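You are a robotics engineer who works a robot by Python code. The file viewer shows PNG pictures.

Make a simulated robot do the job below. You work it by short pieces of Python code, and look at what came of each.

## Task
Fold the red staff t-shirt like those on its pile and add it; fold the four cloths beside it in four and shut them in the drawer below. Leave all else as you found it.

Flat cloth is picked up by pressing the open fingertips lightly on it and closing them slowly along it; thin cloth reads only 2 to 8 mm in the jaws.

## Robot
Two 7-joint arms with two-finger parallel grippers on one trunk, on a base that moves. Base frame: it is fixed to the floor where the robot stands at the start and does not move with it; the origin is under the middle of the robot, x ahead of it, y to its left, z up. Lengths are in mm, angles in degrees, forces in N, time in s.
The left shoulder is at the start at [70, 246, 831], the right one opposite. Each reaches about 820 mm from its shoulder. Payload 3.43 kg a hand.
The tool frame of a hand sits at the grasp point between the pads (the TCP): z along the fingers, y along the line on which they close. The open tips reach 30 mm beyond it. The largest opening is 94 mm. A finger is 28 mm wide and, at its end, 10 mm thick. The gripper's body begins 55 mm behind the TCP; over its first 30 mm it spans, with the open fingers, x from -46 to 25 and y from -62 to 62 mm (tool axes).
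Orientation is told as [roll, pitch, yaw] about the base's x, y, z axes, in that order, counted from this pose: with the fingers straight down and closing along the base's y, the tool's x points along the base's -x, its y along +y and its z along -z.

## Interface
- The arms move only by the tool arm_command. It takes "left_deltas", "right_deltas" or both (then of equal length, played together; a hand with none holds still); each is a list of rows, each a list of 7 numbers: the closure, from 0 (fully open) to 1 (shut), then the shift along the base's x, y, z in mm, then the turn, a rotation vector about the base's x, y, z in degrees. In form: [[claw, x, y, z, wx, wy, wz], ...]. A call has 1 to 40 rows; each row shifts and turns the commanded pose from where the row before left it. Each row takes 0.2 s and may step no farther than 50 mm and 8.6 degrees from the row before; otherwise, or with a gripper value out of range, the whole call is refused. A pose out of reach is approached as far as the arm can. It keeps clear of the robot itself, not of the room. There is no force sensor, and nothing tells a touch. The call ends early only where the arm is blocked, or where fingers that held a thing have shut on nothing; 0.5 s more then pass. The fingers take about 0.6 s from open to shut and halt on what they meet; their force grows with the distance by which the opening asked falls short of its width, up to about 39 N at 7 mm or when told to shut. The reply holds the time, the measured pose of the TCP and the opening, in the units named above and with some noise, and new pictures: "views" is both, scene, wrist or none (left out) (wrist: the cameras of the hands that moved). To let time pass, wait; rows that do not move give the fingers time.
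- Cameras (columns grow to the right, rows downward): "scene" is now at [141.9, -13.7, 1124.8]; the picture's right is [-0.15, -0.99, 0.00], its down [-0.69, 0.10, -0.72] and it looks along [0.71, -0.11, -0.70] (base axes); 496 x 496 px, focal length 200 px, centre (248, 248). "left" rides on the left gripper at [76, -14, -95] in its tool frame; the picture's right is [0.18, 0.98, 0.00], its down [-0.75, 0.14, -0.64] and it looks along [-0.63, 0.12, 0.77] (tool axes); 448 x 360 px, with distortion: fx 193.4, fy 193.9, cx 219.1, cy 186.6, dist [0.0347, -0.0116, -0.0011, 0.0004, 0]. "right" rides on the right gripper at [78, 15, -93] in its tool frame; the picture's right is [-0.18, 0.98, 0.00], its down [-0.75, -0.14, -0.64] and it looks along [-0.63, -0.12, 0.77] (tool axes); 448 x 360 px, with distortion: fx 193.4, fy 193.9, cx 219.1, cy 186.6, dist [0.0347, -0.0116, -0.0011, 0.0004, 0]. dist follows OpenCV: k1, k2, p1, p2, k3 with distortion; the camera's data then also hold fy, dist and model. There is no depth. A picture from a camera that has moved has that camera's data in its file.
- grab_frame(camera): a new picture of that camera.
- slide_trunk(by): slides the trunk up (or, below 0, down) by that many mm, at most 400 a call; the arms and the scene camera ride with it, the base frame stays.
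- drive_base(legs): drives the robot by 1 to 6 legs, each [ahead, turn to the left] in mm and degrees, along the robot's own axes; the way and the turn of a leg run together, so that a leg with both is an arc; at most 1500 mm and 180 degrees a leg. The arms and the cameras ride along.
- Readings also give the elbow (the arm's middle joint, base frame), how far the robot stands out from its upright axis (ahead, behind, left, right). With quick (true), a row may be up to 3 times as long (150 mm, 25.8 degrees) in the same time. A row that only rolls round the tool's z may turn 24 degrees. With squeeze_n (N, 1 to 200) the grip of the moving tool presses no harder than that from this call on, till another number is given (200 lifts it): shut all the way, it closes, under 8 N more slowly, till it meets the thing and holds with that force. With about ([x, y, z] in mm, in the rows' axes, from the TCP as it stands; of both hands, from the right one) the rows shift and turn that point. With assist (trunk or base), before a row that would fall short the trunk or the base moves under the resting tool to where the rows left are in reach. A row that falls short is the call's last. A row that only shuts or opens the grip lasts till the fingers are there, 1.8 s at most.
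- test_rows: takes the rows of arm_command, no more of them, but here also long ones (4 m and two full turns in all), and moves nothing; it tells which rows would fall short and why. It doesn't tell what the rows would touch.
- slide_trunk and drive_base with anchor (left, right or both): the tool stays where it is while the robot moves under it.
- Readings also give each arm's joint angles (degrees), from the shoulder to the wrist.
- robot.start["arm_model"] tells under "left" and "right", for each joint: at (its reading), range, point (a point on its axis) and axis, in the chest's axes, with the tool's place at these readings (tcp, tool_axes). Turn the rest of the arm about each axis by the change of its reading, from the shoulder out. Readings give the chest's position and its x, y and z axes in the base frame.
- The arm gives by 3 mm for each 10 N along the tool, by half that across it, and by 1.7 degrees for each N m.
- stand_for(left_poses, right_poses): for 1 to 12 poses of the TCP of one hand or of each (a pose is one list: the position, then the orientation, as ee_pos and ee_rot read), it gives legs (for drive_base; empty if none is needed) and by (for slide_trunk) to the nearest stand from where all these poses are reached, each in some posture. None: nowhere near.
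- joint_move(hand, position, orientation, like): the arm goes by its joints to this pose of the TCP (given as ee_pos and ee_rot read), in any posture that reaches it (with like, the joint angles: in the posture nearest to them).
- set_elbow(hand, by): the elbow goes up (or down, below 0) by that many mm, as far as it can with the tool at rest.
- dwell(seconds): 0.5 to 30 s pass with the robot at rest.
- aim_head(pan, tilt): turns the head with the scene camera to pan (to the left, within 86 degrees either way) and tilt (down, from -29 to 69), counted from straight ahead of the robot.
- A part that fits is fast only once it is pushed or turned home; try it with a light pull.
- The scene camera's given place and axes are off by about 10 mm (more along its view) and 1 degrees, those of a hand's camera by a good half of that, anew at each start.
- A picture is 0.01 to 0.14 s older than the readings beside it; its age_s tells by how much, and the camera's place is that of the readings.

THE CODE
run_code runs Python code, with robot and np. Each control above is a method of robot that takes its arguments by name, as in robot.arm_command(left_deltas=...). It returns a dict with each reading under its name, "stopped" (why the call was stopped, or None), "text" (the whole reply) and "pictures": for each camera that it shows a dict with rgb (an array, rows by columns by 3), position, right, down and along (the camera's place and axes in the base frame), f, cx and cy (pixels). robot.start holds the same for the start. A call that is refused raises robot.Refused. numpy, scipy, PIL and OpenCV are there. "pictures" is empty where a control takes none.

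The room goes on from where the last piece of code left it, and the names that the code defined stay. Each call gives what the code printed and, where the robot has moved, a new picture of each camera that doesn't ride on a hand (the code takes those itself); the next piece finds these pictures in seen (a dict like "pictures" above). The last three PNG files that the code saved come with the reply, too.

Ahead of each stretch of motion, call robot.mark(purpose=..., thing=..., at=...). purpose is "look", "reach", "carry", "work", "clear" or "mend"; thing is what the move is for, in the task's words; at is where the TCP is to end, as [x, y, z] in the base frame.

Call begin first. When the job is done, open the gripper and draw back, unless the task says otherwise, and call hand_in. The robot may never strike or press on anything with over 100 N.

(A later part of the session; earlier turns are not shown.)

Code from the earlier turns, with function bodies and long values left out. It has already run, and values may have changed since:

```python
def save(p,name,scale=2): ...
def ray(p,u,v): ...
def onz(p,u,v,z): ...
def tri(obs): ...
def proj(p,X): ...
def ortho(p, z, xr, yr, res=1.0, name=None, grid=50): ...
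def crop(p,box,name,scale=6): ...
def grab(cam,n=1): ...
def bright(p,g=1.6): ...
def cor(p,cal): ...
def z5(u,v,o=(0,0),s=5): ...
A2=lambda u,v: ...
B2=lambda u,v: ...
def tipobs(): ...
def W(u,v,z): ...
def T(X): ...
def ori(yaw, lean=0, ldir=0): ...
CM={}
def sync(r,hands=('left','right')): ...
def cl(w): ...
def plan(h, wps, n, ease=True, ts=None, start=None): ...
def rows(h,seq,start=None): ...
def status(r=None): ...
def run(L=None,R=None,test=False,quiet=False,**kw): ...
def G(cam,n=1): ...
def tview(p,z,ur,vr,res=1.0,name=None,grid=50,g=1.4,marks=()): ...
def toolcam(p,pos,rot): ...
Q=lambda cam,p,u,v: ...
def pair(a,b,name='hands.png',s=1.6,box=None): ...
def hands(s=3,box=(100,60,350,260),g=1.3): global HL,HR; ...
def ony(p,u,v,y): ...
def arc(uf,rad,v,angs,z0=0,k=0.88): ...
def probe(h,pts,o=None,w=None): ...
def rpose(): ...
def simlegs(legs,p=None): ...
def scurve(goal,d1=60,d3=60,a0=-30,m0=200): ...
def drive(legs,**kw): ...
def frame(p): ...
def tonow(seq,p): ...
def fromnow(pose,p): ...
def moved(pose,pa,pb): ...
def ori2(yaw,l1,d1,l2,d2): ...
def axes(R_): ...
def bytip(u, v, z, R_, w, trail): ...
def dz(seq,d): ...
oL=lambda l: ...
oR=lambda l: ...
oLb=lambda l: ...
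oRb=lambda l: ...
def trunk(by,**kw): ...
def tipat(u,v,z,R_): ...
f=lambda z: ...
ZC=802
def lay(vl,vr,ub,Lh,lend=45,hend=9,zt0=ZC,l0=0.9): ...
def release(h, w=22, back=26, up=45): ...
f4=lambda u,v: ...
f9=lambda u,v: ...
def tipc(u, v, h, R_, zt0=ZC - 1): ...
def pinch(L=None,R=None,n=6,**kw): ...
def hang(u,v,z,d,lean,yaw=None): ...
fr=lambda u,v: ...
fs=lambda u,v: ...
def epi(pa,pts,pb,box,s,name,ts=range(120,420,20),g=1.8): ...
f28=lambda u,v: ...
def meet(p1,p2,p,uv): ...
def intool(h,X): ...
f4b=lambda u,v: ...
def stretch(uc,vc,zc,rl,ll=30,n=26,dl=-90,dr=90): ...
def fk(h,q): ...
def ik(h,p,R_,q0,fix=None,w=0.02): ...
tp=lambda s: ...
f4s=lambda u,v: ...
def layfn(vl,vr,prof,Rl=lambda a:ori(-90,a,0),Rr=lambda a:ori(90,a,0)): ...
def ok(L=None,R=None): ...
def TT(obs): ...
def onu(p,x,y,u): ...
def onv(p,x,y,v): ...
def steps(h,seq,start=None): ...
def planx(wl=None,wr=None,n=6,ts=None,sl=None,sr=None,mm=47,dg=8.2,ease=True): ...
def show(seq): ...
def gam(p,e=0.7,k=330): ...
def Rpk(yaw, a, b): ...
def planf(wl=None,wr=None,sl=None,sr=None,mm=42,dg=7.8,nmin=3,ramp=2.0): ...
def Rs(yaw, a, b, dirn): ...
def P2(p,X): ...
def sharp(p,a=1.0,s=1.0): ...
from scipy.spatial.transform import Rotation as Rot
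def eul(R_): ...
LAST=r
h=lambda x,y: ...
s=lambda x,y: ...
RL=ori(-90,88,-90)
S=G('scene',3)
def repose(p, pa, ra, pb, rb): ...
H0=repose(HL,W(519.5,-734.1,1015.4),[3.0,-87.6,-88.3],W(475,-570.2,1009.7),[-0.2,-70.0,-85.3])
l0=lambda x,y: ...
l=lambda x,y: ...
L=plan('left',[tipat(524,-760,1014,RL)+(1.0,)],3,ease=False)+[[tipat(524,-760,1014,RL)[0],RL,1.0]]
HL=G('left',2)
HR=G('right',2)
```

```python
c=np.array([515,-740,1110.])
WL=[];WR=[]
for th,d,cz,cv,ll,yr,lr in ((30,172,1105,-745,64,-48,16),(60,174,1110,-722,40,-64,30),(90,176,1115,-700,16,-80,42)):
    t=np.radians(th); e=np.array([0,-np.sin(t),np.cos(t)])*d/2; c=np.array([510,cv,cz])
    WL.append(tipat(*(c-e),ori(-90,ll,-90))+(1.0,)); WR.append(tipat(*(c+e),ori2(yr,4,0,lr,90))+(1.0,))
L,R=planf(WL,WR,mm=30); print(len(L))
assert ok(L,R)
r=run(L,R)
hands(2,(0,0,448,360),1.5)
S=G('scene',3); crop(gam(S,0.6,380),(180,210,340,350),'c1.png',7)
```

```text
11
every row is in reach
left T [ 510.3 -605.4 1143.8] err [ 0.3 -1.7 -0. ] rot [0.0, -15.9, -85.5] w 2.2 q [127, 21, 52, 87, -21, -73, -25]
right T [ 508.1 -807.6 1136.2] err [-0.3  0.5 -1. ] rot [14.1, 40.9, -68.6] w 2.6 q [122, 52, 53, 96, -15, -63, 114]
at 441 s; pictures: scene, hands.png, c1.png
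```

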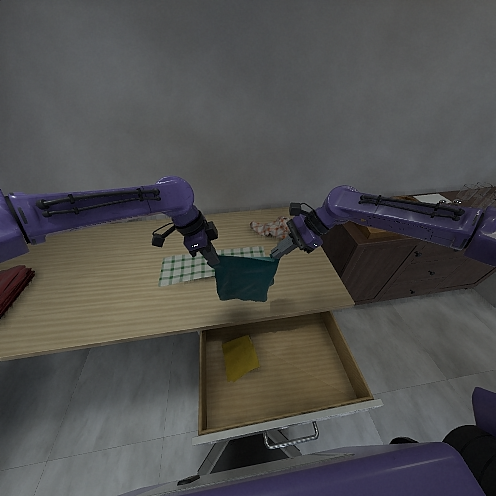

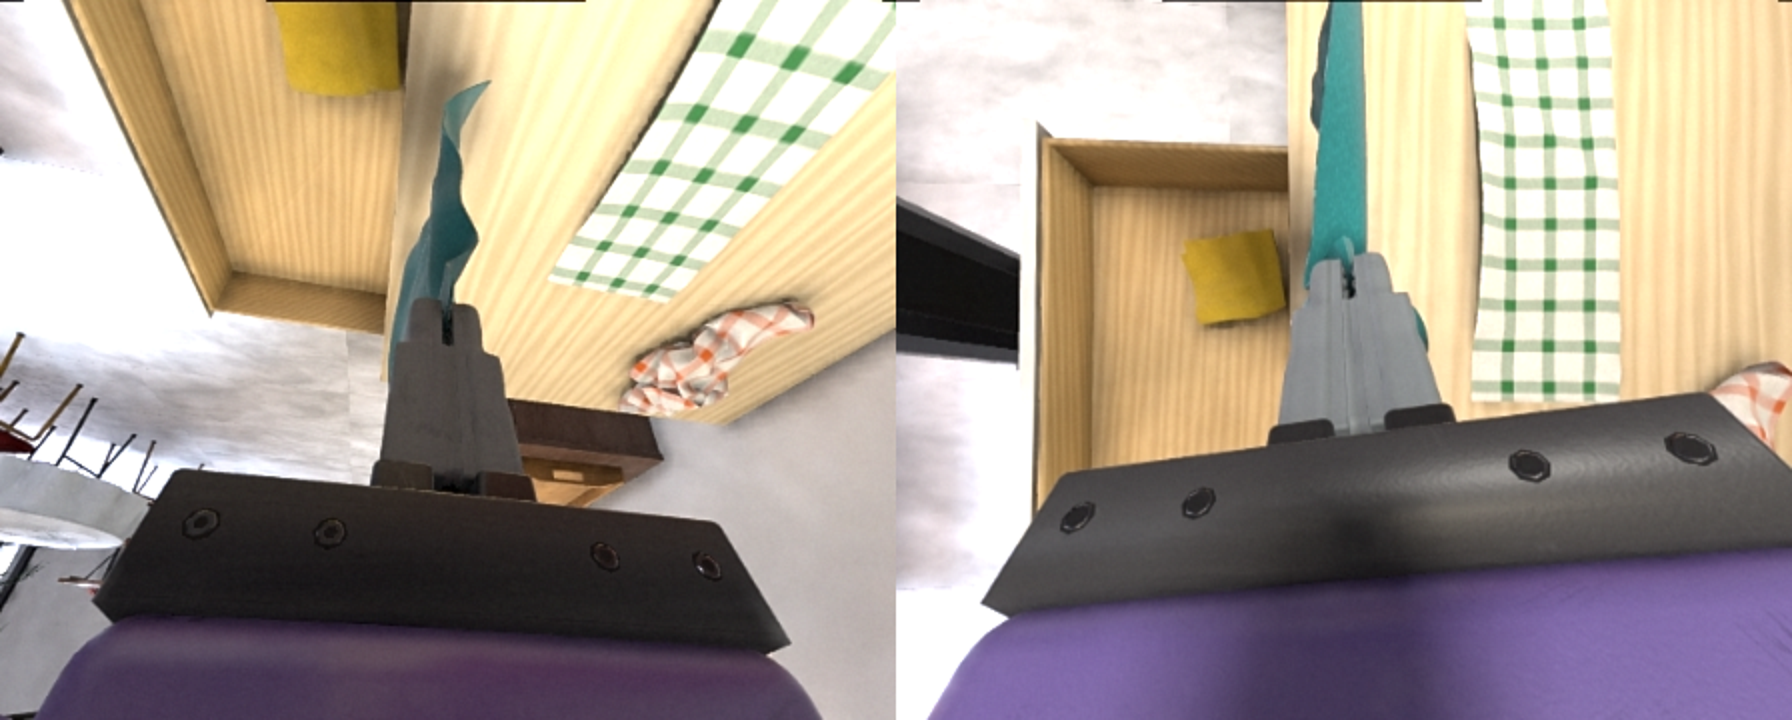

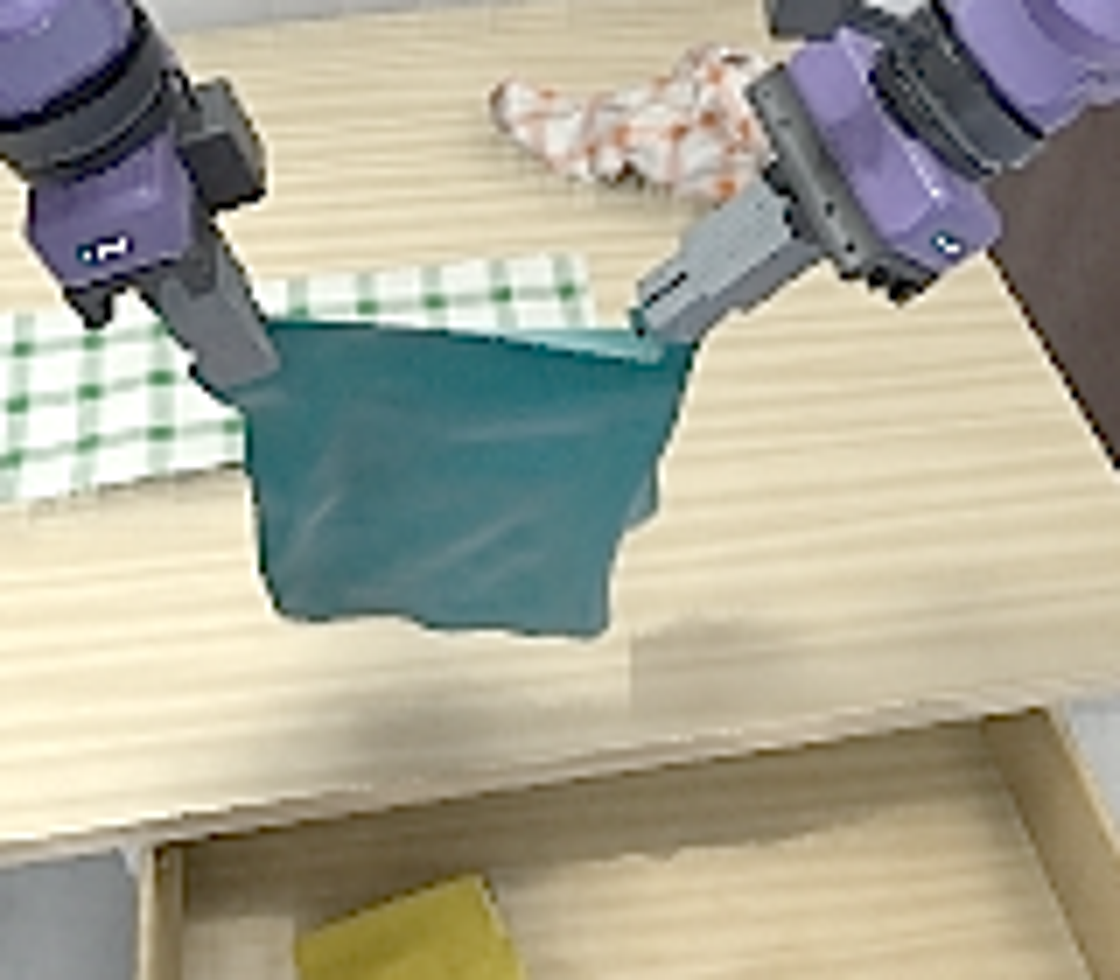

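```python
s=lambda x,y:(S,180+x/7,210+y/7)
for n,(x,y) in dict(TLc=(192,370),L1=(245,410),BL=(285,615),BR=(603,635),R1=(655,510),TR=(695,345),top=(275,322),top2=(500,335),f=(660,362)).items():
    print(n,onu(*s(x,y),505))
HR=G('right',4); crop(gam(HR,0.6,340),(170,0,290,200),'c3.png',6)
HL=G('left',4); crop(gam(HL,0.6,340),(170,20,290,220),'c2.png',6)
S=G('scene',8); crop(gam(S,0.55,400),(205,240,295,310),'c1.png',13)
```

```text
TLc [ 505.  -591.6 1119.2]
L1 [ 505.  -609.4 1090.5]
BL [ 505.  -609.8  929.8]
BR [ 505.  -776.1  866.4]
R1 [ 505.  -795.7  977.7]
TR [ 505.  -803.2 1096.9]
top [ 505.  -627.4 1141.5]
top2 [ 505.  -717.8 1118.1]
f [ 505.  -788.5 1088.5]
at 442 s; pictures: c3.png, c2.png, c1.png
```

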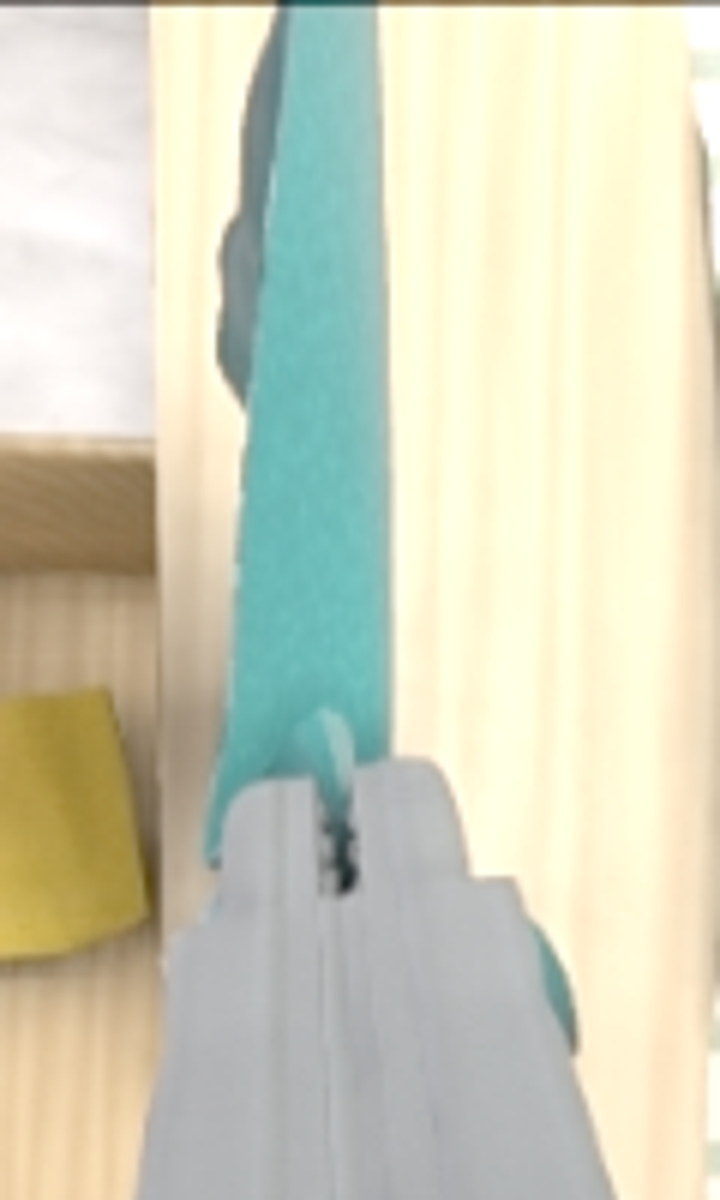

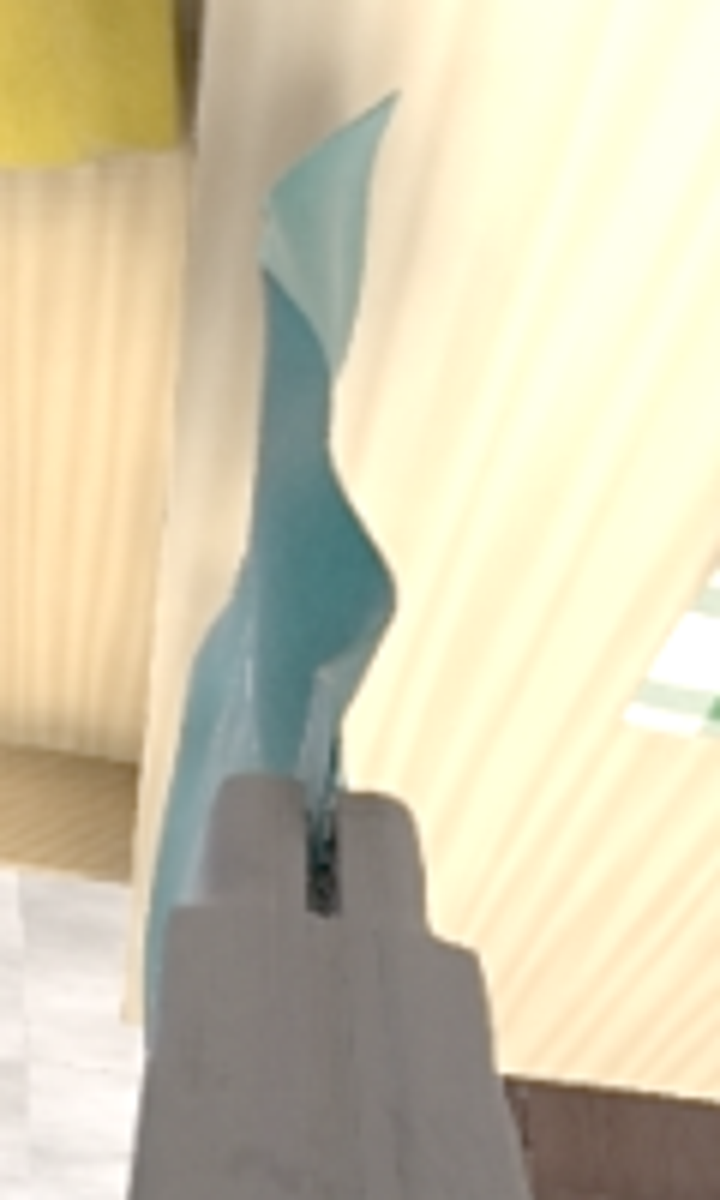

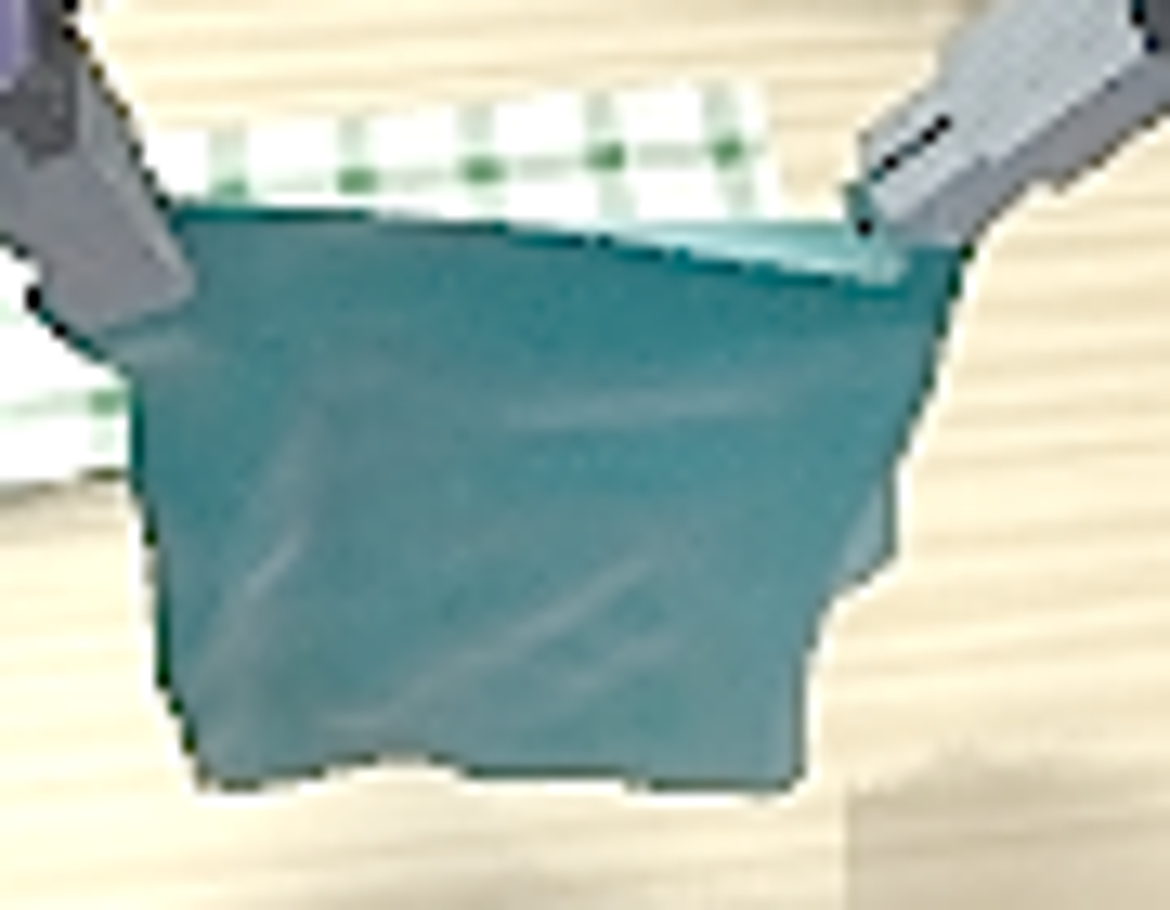

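```python
HR=G('right',2)
# column front from the right camera (black column at left of the picture)
for x,y in ((62,131),(62,181),(30,115),(30,178)):
    print([np.round(onv(HR,x,y,v)) for v in (-770,-650,-530)])
print(LAST['text'][-420:])
```

```text
[array([ 381., -770., 1090.]), array([ 116., -650.,  716.]), array([-149., -530.,  341.])]
[array([  14., -770.,  567.]), array([-1110.,  -650., -1030.]), array([-2234.,  -530., -2627.])]
[array([ 384., -770., 1121.]), array([ 124., -650.,  817.]), array([-135., -530.,  514.])]
[array([  10., -770.,  678.]), array([-1123.,  -650.,  -658.]), array([-2256.,  -530., -1995.])]
40.0]
left joints allow a turn about the tool's z of: [210.0, -240.0]
right joints allow a turn about the tool's z of: [100.0, -320.0]
trunk travel left (down, up): [-830.0, 10.0]
robot x, y, heading: [23.0, -648.1, 3.8]
stands out: [590.0, 270.0, 410.0, 540.0]
chest position: [24.4, -645.5, 1250.7]
chest axes: [[0.9978, 0.0665, -0.0003], [-0.0665, 0.9978, 0.0001], [0.0003, -0.0001, 1.0]]
head pan, tilt: [-8.5, 44.2]
at 442 s; pictures: none, as the robot has not moved
```

```python
robot.mark(purpose='mend',thing='teal cloth',at=[float(x) for x in W(490,-700,840)])
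r=drive([[150,0]]); print(r['stopped'])
vl,vr=-600,-779
prof=[(742,272,6),(722,232,12),(660,160,20),(590,92,26),(530,38,30),(492,14,32)]
WL=[tipat(u,vl,802+h,ori2(-90,12,-90,a,0))+(1.0,) for u,h,a in prof]
WR=[tipat(u,vr,802+h+2,ori2(-82,34,90,a,0))+(1.0,) for u,h,a in prof]
L,R=planf(WL,WR,mm=28); print(len(L)); print(ok(L,R))
print(axes(R[-1][1]))
```

```text
None robot [ 120.7 -646.2   -0.7]
left T [ 660.7 -607.  1143. ] err [0. 0. 0.] rot [0.1, -15.8, -85.5] w 2.2 q [128, 21, 52, 87, -21, -72, -25]
right T [ 659.3 -809.7 1134.8] err [0. 0. 0.] rot [13.9, 41.0, -68.7] w 2.6 q [122, 52, 53, 96, -14, -63, 114]
None
19
every row is in reach
True
[[-0.18530988  0.85117685  0.49107863]
 [ 0.85029212 -0.11162506  0.51433759]
 [ 0.49260894  0.51287213 -0.70306374]]
at 444 s; pictures: scene
```

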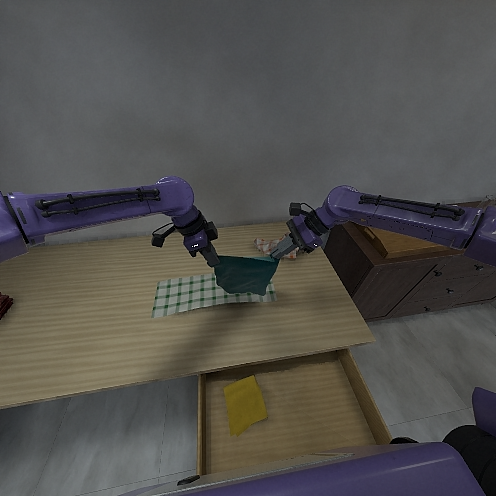

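```python
r=run(L,R)
hands(2,(0,0,448,360),1.5)
S=G('scene',8); tview(gam(S,0.6,360),ZC+2,(430,880),(-950,-450),0.45,'top.png',grid=50,g=1.0)
```

```text
left T [ 475.2 -596.9  842.4] err [-0.9 -2.2  1.5] rot [31.9, -12.2, -86.0] w 2.2 q [107, -10, 25, 124, 4, 63, -110]
right T [ 474.1 -791.1  841.7] err [-2.   2.1  2.6] rot [36.4, 30.0, -77.4] w 2.6 q [103, 16, 8, 127, -50, 65, 83]
at 453 s; pictures: scene, hands.png, top.png
```

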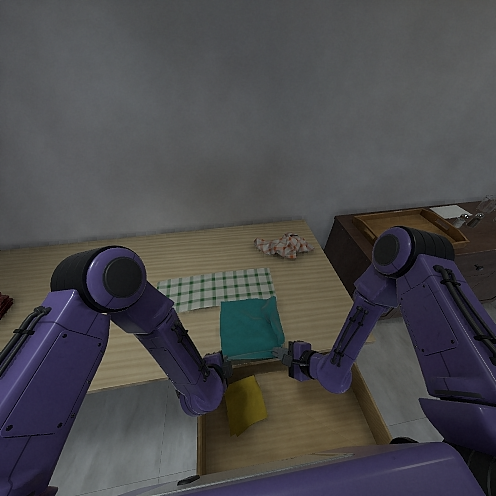

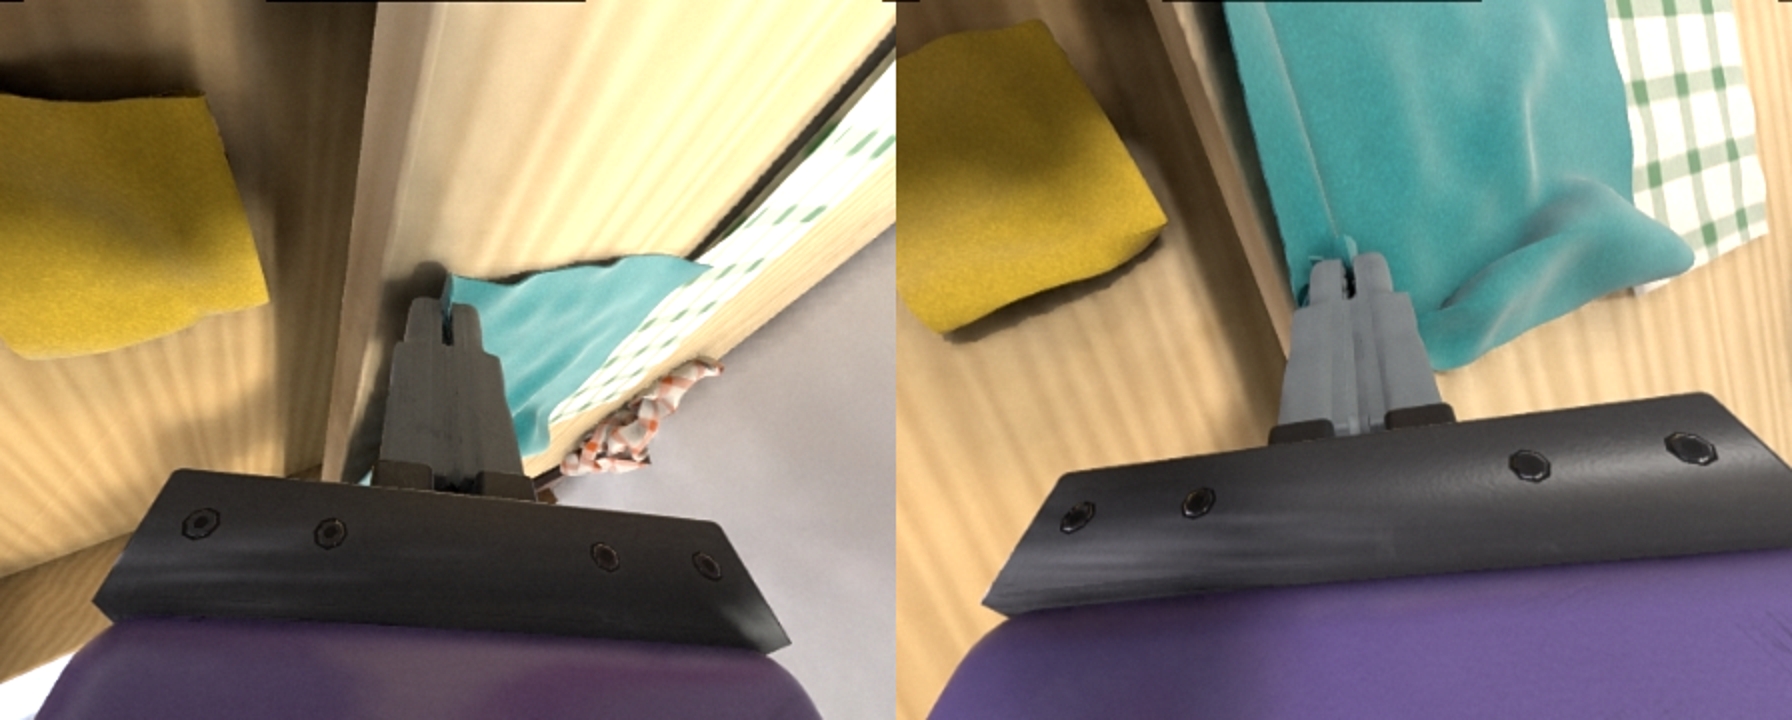

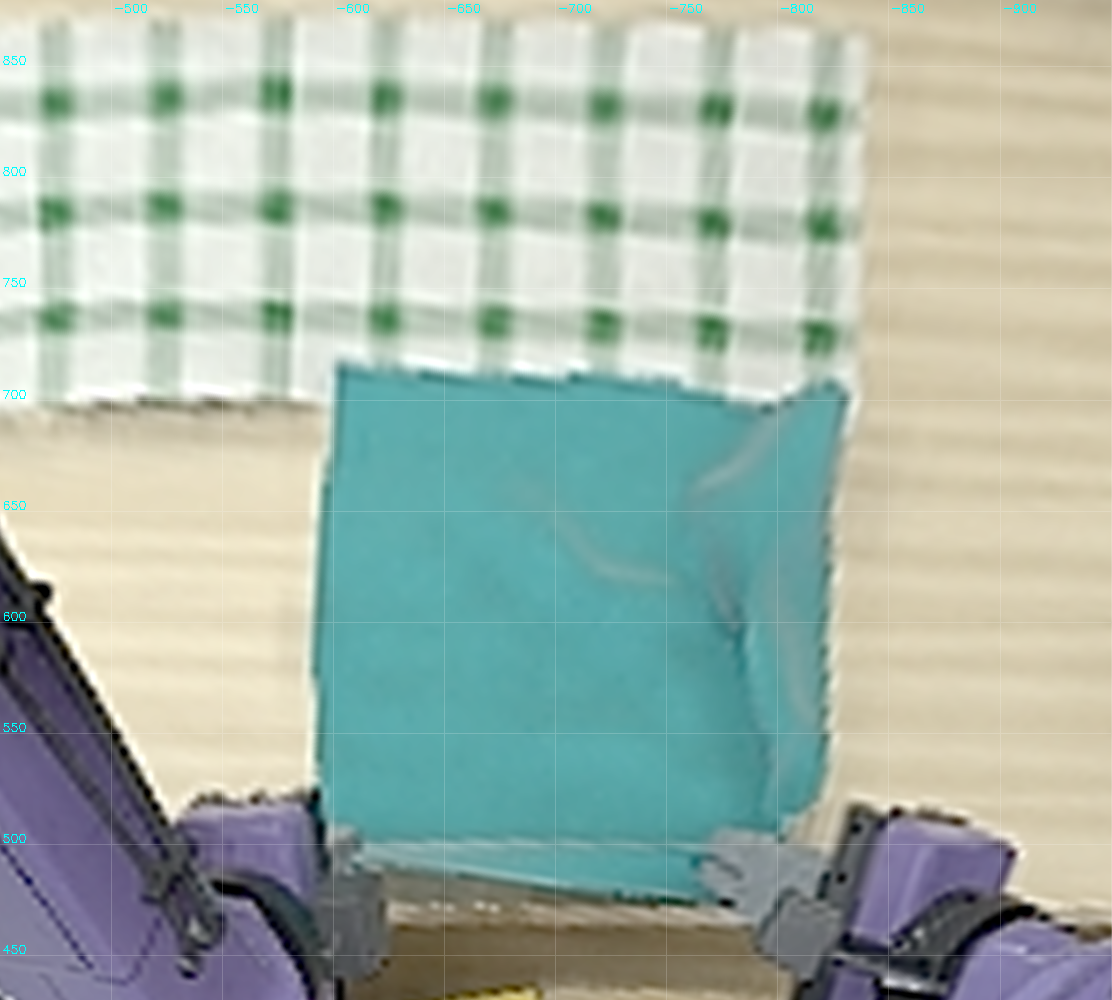

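```python
wl=release('left',22,28,70); wr=release('right',24,32,70)
for w in wl+wr: print(np.round(T(w[0])),end=' ')
L=plan('left',wl,10,ts=[3,6,10]); R=plan('right',wr,10,ts=[3,6,10])
print(ok(L,R))
```

```text
[ 483. -593.  846.] [ 458. -585.  847.] [ 443. -580.  916.] [ 484. -796.  844.] [ 461. -816.  845.] [ 450. -826.  914.] every row is in reach
True
at 453 s; pictures: scene
```

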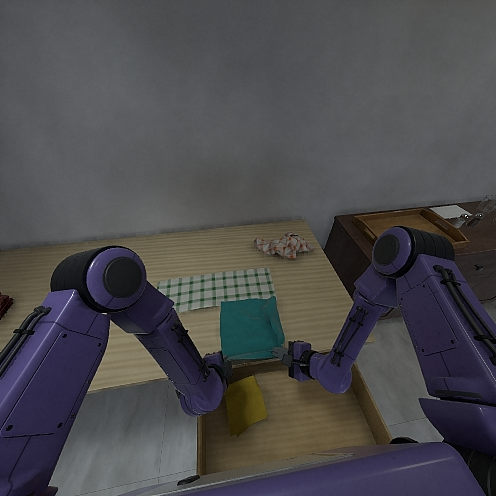

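```python
wl[0]=(W(482,-599,846),)+tuple(wl[0][1:]); wr[0]=(W(483,-790,845),)+tuple(wr[0][1:])
L=plan('left',wl,10,ts=[3,6,10]); R=plan('right',wr,10,ts=[3,6,10])
robot.mark(purpose='clear',thing='teal cloth',at=[float(x) for x in R[-1][0]])
r=run(L,R)
hands(2,(0,0,448,360),1.5)
S=G('scene',8); tview(gam(S,0.6,360),ZC+2,(430,880),(-950,-450),0.45,'top.png',grid=50,g=1.0)
```

```text
left T [ 441.2 -579.3  917. ] err [-2.1  0.8  1.2] rot [31.9, -12.0, -85.5] w 22.1 q [121, -6, 31, 140, 8, 66, -111]
right T [ 447.1 -826.5  915.9] err [-2.8 -0.1  1.4] rot [36.1, 29.5, -77.6] w 24.3 q [120, 21, -2, 143, -56, 64, 84]
at 455 s; pictures: scene, hands.png, top.png
```

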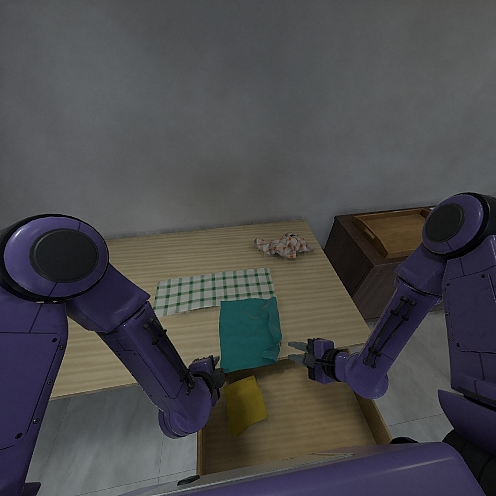

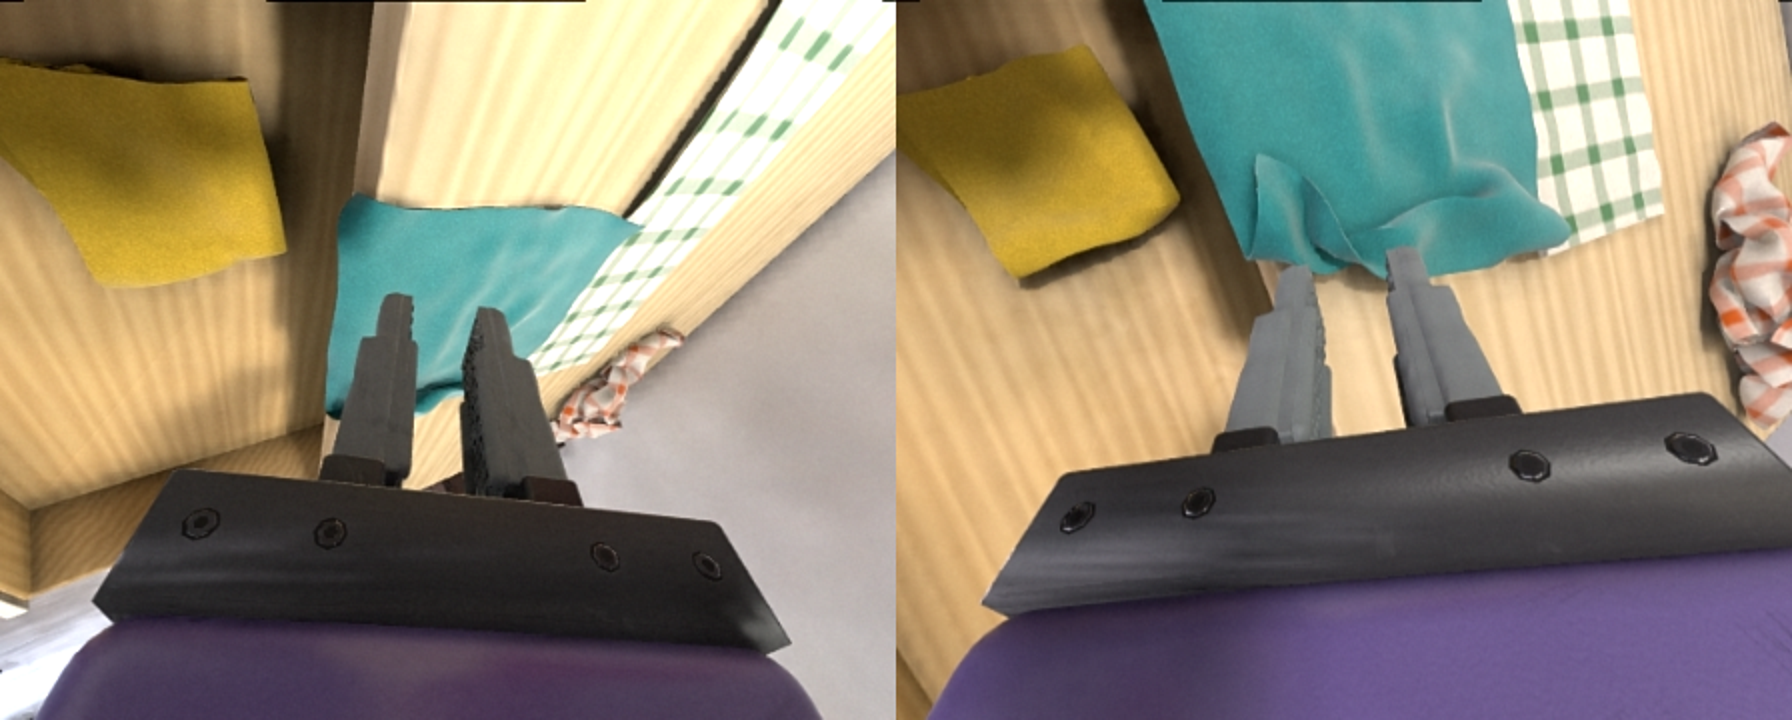

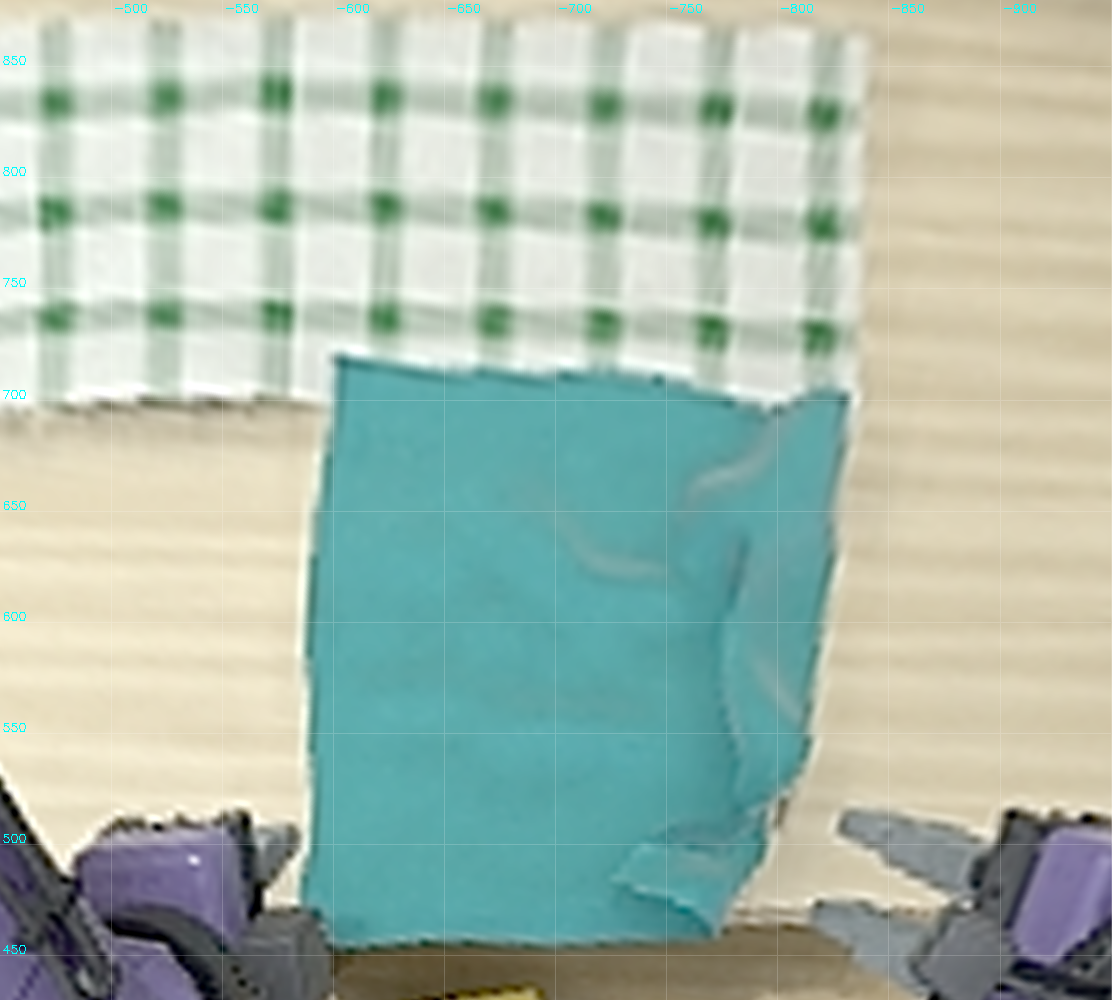

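```python
HR=G('right',8); crop(gam(HR,0.6,340),(160,55,350,155),'c2.png',8)
S=G('scene',12); crop(gam(S,0.5,420),(245,290,290,372),'c1.png',14)
HL=G('left',6); crop(gam(HL,0.6,340),(150,140,290,220),'c3.png',9)
```

```text
at 455 s; pictures: c2.png, c1.png, c3.png
```

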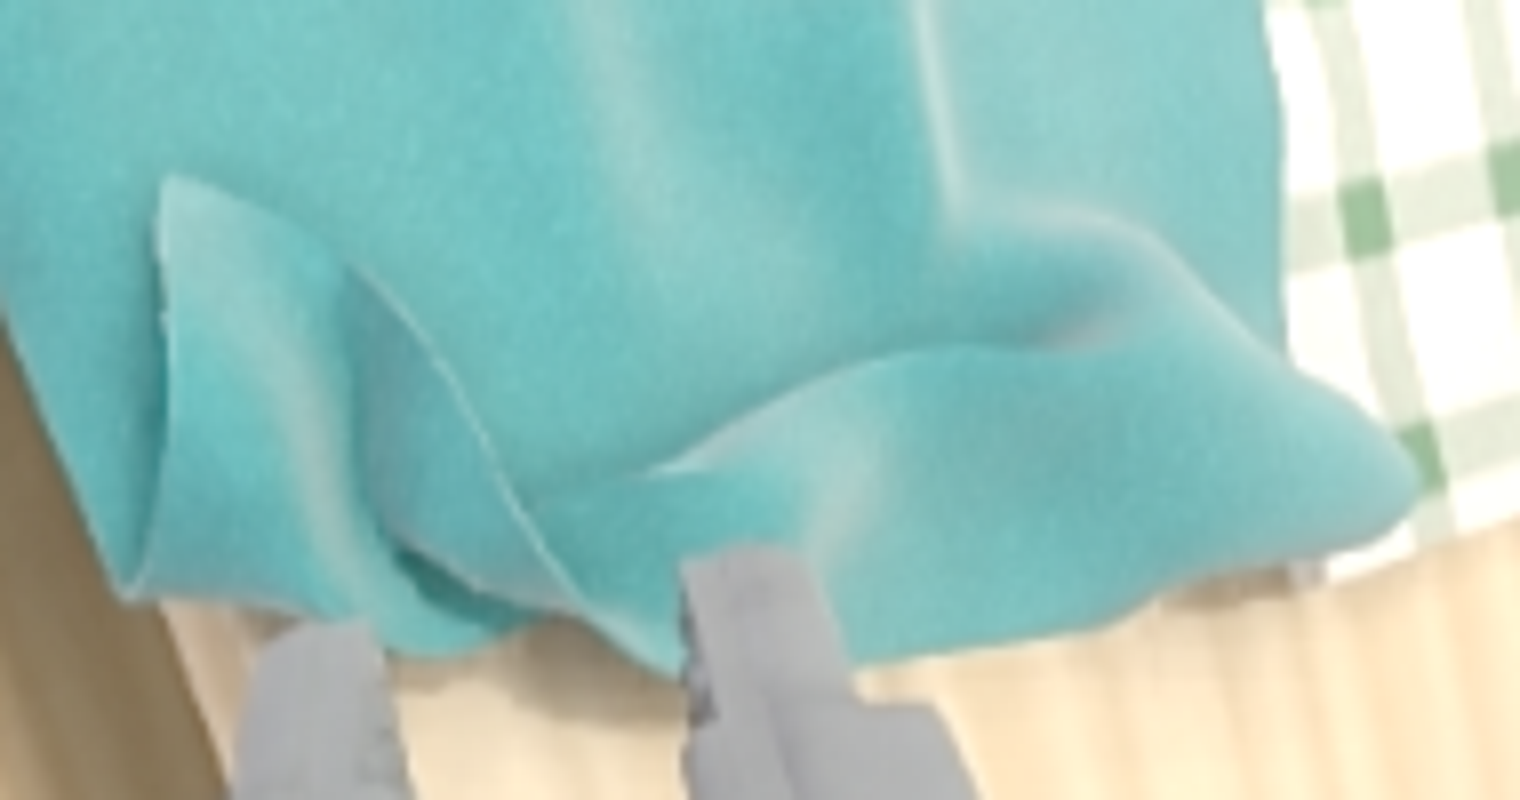

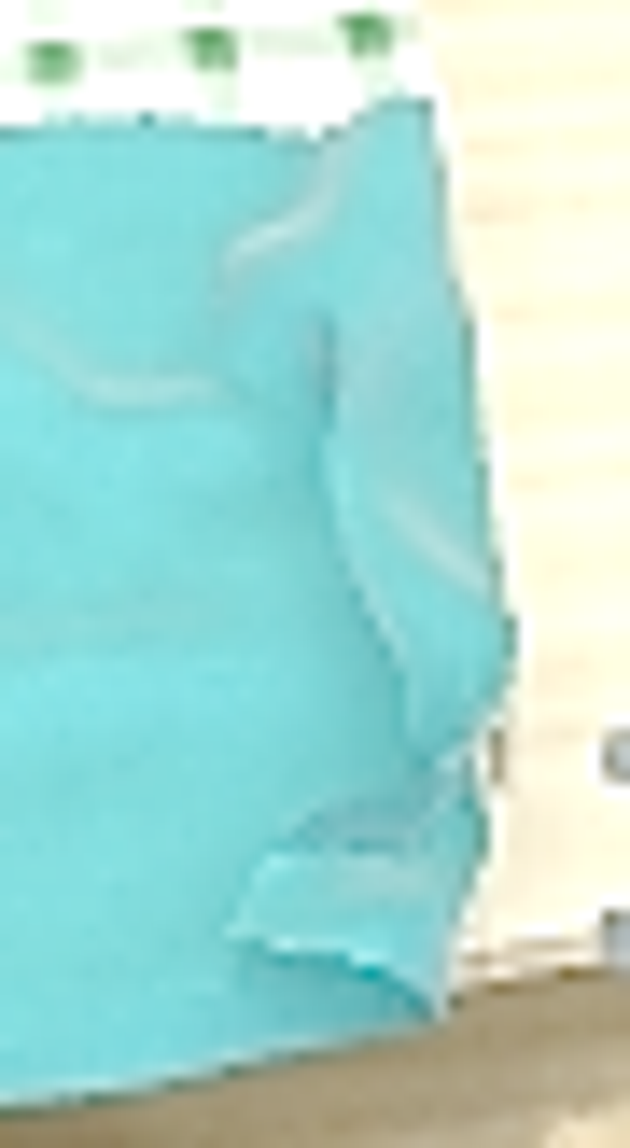

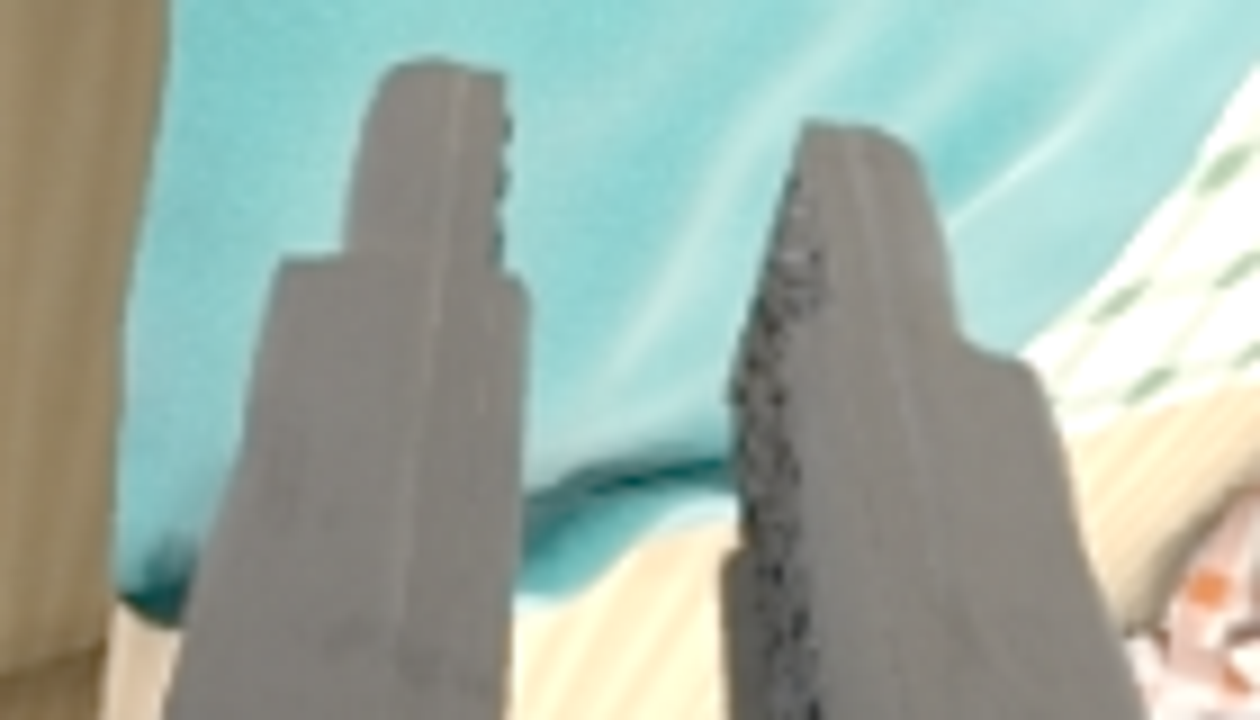

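```python
def jm(h,p,R_,like):
    global LAST
    r=robot.joint_move(hand=h,position=[float(x) for x in p],orientation=eul(R_),like=[float(x) for x in like])
    c=CM[h][2]; sync(r,(h,)); CM[h][0]=np.array(p,float); CM[h][1]=R_; CM[h][2]=c; LAST=r
    print(r['stopped']); return r
pL=W(582,-614,895); pR=W(565,-797,895)
qn=np.array([90,30,70,90,-70,-80,0.])
qL=ik('left',pL,ori(-90,5,-90),qn); qR=ik('right',pR,ori(86,5,90),qn); print(qL,qR)
```

```text
(array([ 84.68253987,  24.70171075,  69.19531734,  95.64349016, -75.35960335, -74.08151711,   4.0518381 ]), np.float64(0.0023428273441117786)) (array([ 86.26824805,  43.91017964,  66.65625783, 107.37280847, -78.50805088, -72.62566595,  -1.19755495]), np.float64(0.005280041579755101))
at 455 s; pictures: none, as the robot has not moved
```

```python
robot.mark(purpose='reach',thing='teal cloth',at=[float(x) for x in W(565,-797,831)])
jm('right',pR,ori(86,5,90),qR[0])
robot.mark(purpose='reach',thing='teal cloth',at=[float(x) for x in W(582,-614,831)])
jm('left',pL,ori(-90,5,-90),qL[0]); status()
hands(2,(0,0,448,360),1.4)
tview(gam(HL,0.7,320),ZC+2,(430,750),(-720,-540),0.35,'c1.png',grid=25,g=1.0)
tview(gam(HR,0.7,320),ZC+6,(430,750),(-880,-700),0.35,'c2.png',grid=25,g=1.0)
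```

```text
None
None
left T [ 582.3 -613.9  895. ] err [0.3 0.1 0. ] rot [-0.3, -5.2, -85.5] w 22.1 q [89, 23, 64, 96, -72, -70, 2]
right T [ 564.9 -797.1  894.8] err [-0.1 -0.1 -0.2] rot [0.2, -5.1, 90.3] w 24.3 q [91, 42, 61, 108, -77, -68, -2]
at 462 s; pictures: scene, hands.png, c1.png, c2.png
```

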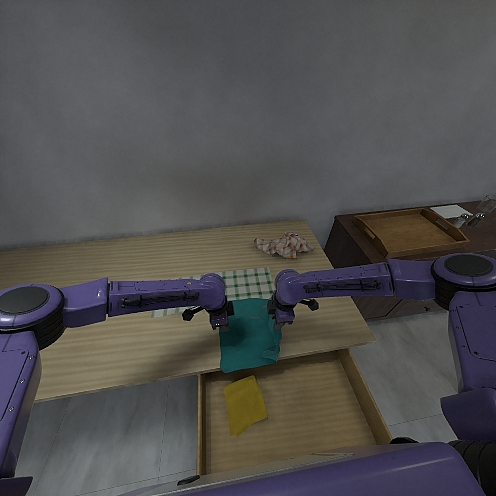

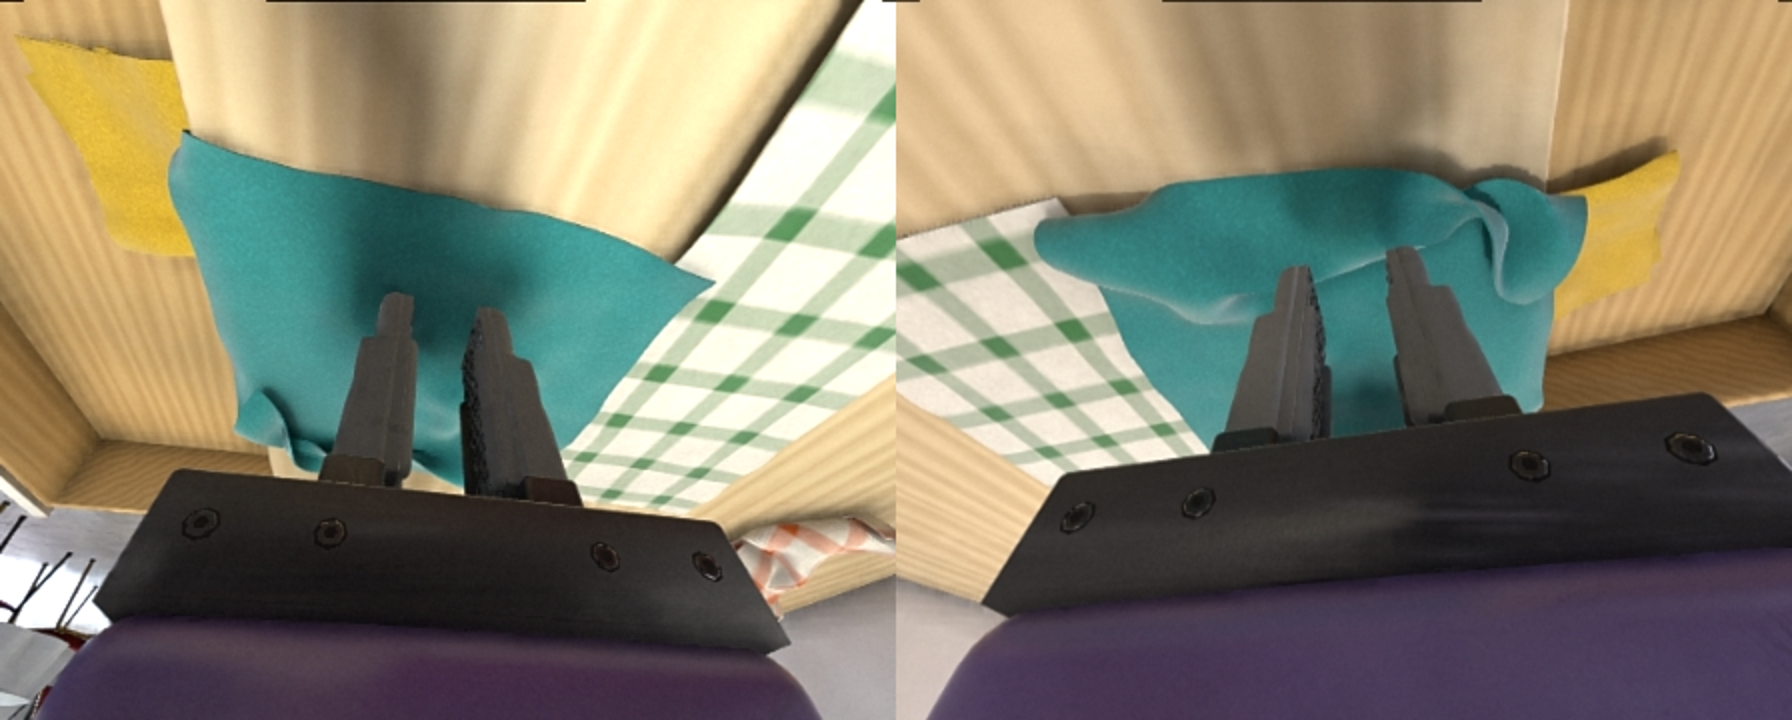

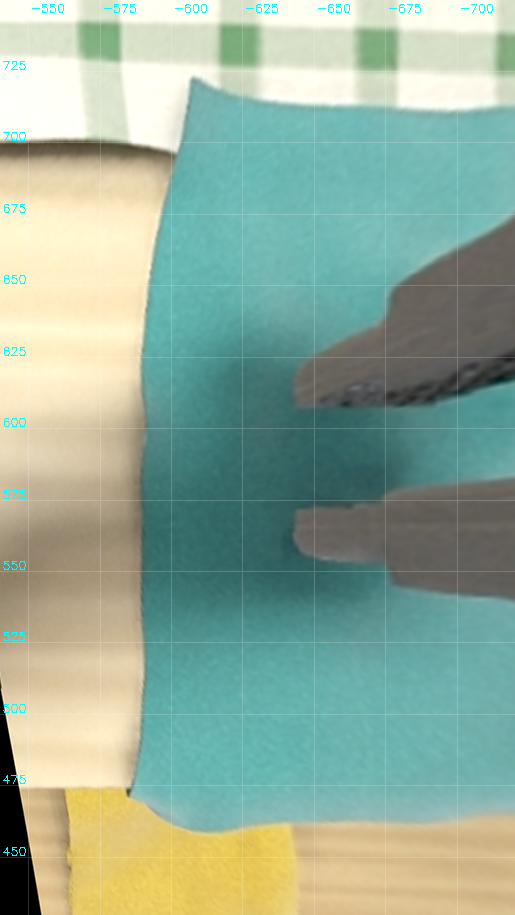

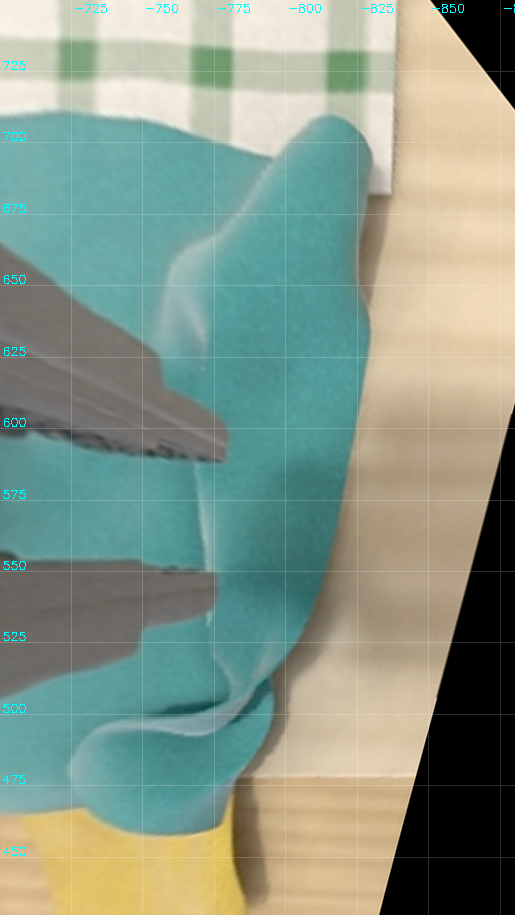

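```python
RL=ori(-90,0,0); RR=ori(86,0,0)
L,R=planf([(W(582,-613,852),RL,cl(50)),(W(582,-613,829),RL,cl(50))],[(W(568,-798,852),RR,cl(50)),(W(568,-798,831),RR,cl(50))],mm=16); print(len(L))
assert ok(L,R)
r=run(L,R)
robot.mark(purpose='work',thing='teal cloth',at=[float(x) for x in W(566,-826,831)])
L=plan('left',[(W(582,-613,829),RL,cl(8))],6,ease=False)+[[W(582,-613,829.05),RL,1.0]]*2
R=plan('right',[(W(566,-824,830),RR,cl(50))],8)
try: r=run(L,R)
except RuntimeError as e: print(e); status()
hands(2,(0,0,448,360),1.4)
tview(gam(HR,0.7,320),ZC+4,(430,750),(-880,-700),0.35,'c2.png',grid=25,g=1.0)
```

```text
6
every row is in reach
left T [ 581.7 -613.1  831.7] err [-0.3 -0.1  2.7] rot [0.0, -0.1, -85.6] w 50.2 q [82, 16, 61, 86, -77, -68, 3]
right T [ 567.  -797.7  832.2] err [-1.   0.3  1.2] rot [-0.1, 0.0, 90.4] w 50.2 q [84, 35, 59, 99, -84, -67, 0]
left T [ 581.6 -613.3  831.6] err [-0.4 -0.3  2.6] rot [0.3, 0.2, -85.3] w 2.6 q [83, 16, 60, 86, -78, -68, 4]
right T [ 565.2 -822.3  831.9] err [-0.8  1.7  1.9] rot [0.0, -0.2, 90.3] w 50.2 q [85, 39, 57, 100, -84, -65, -3]
at 466 s; pictures: scene, hands.png, c2.png
```

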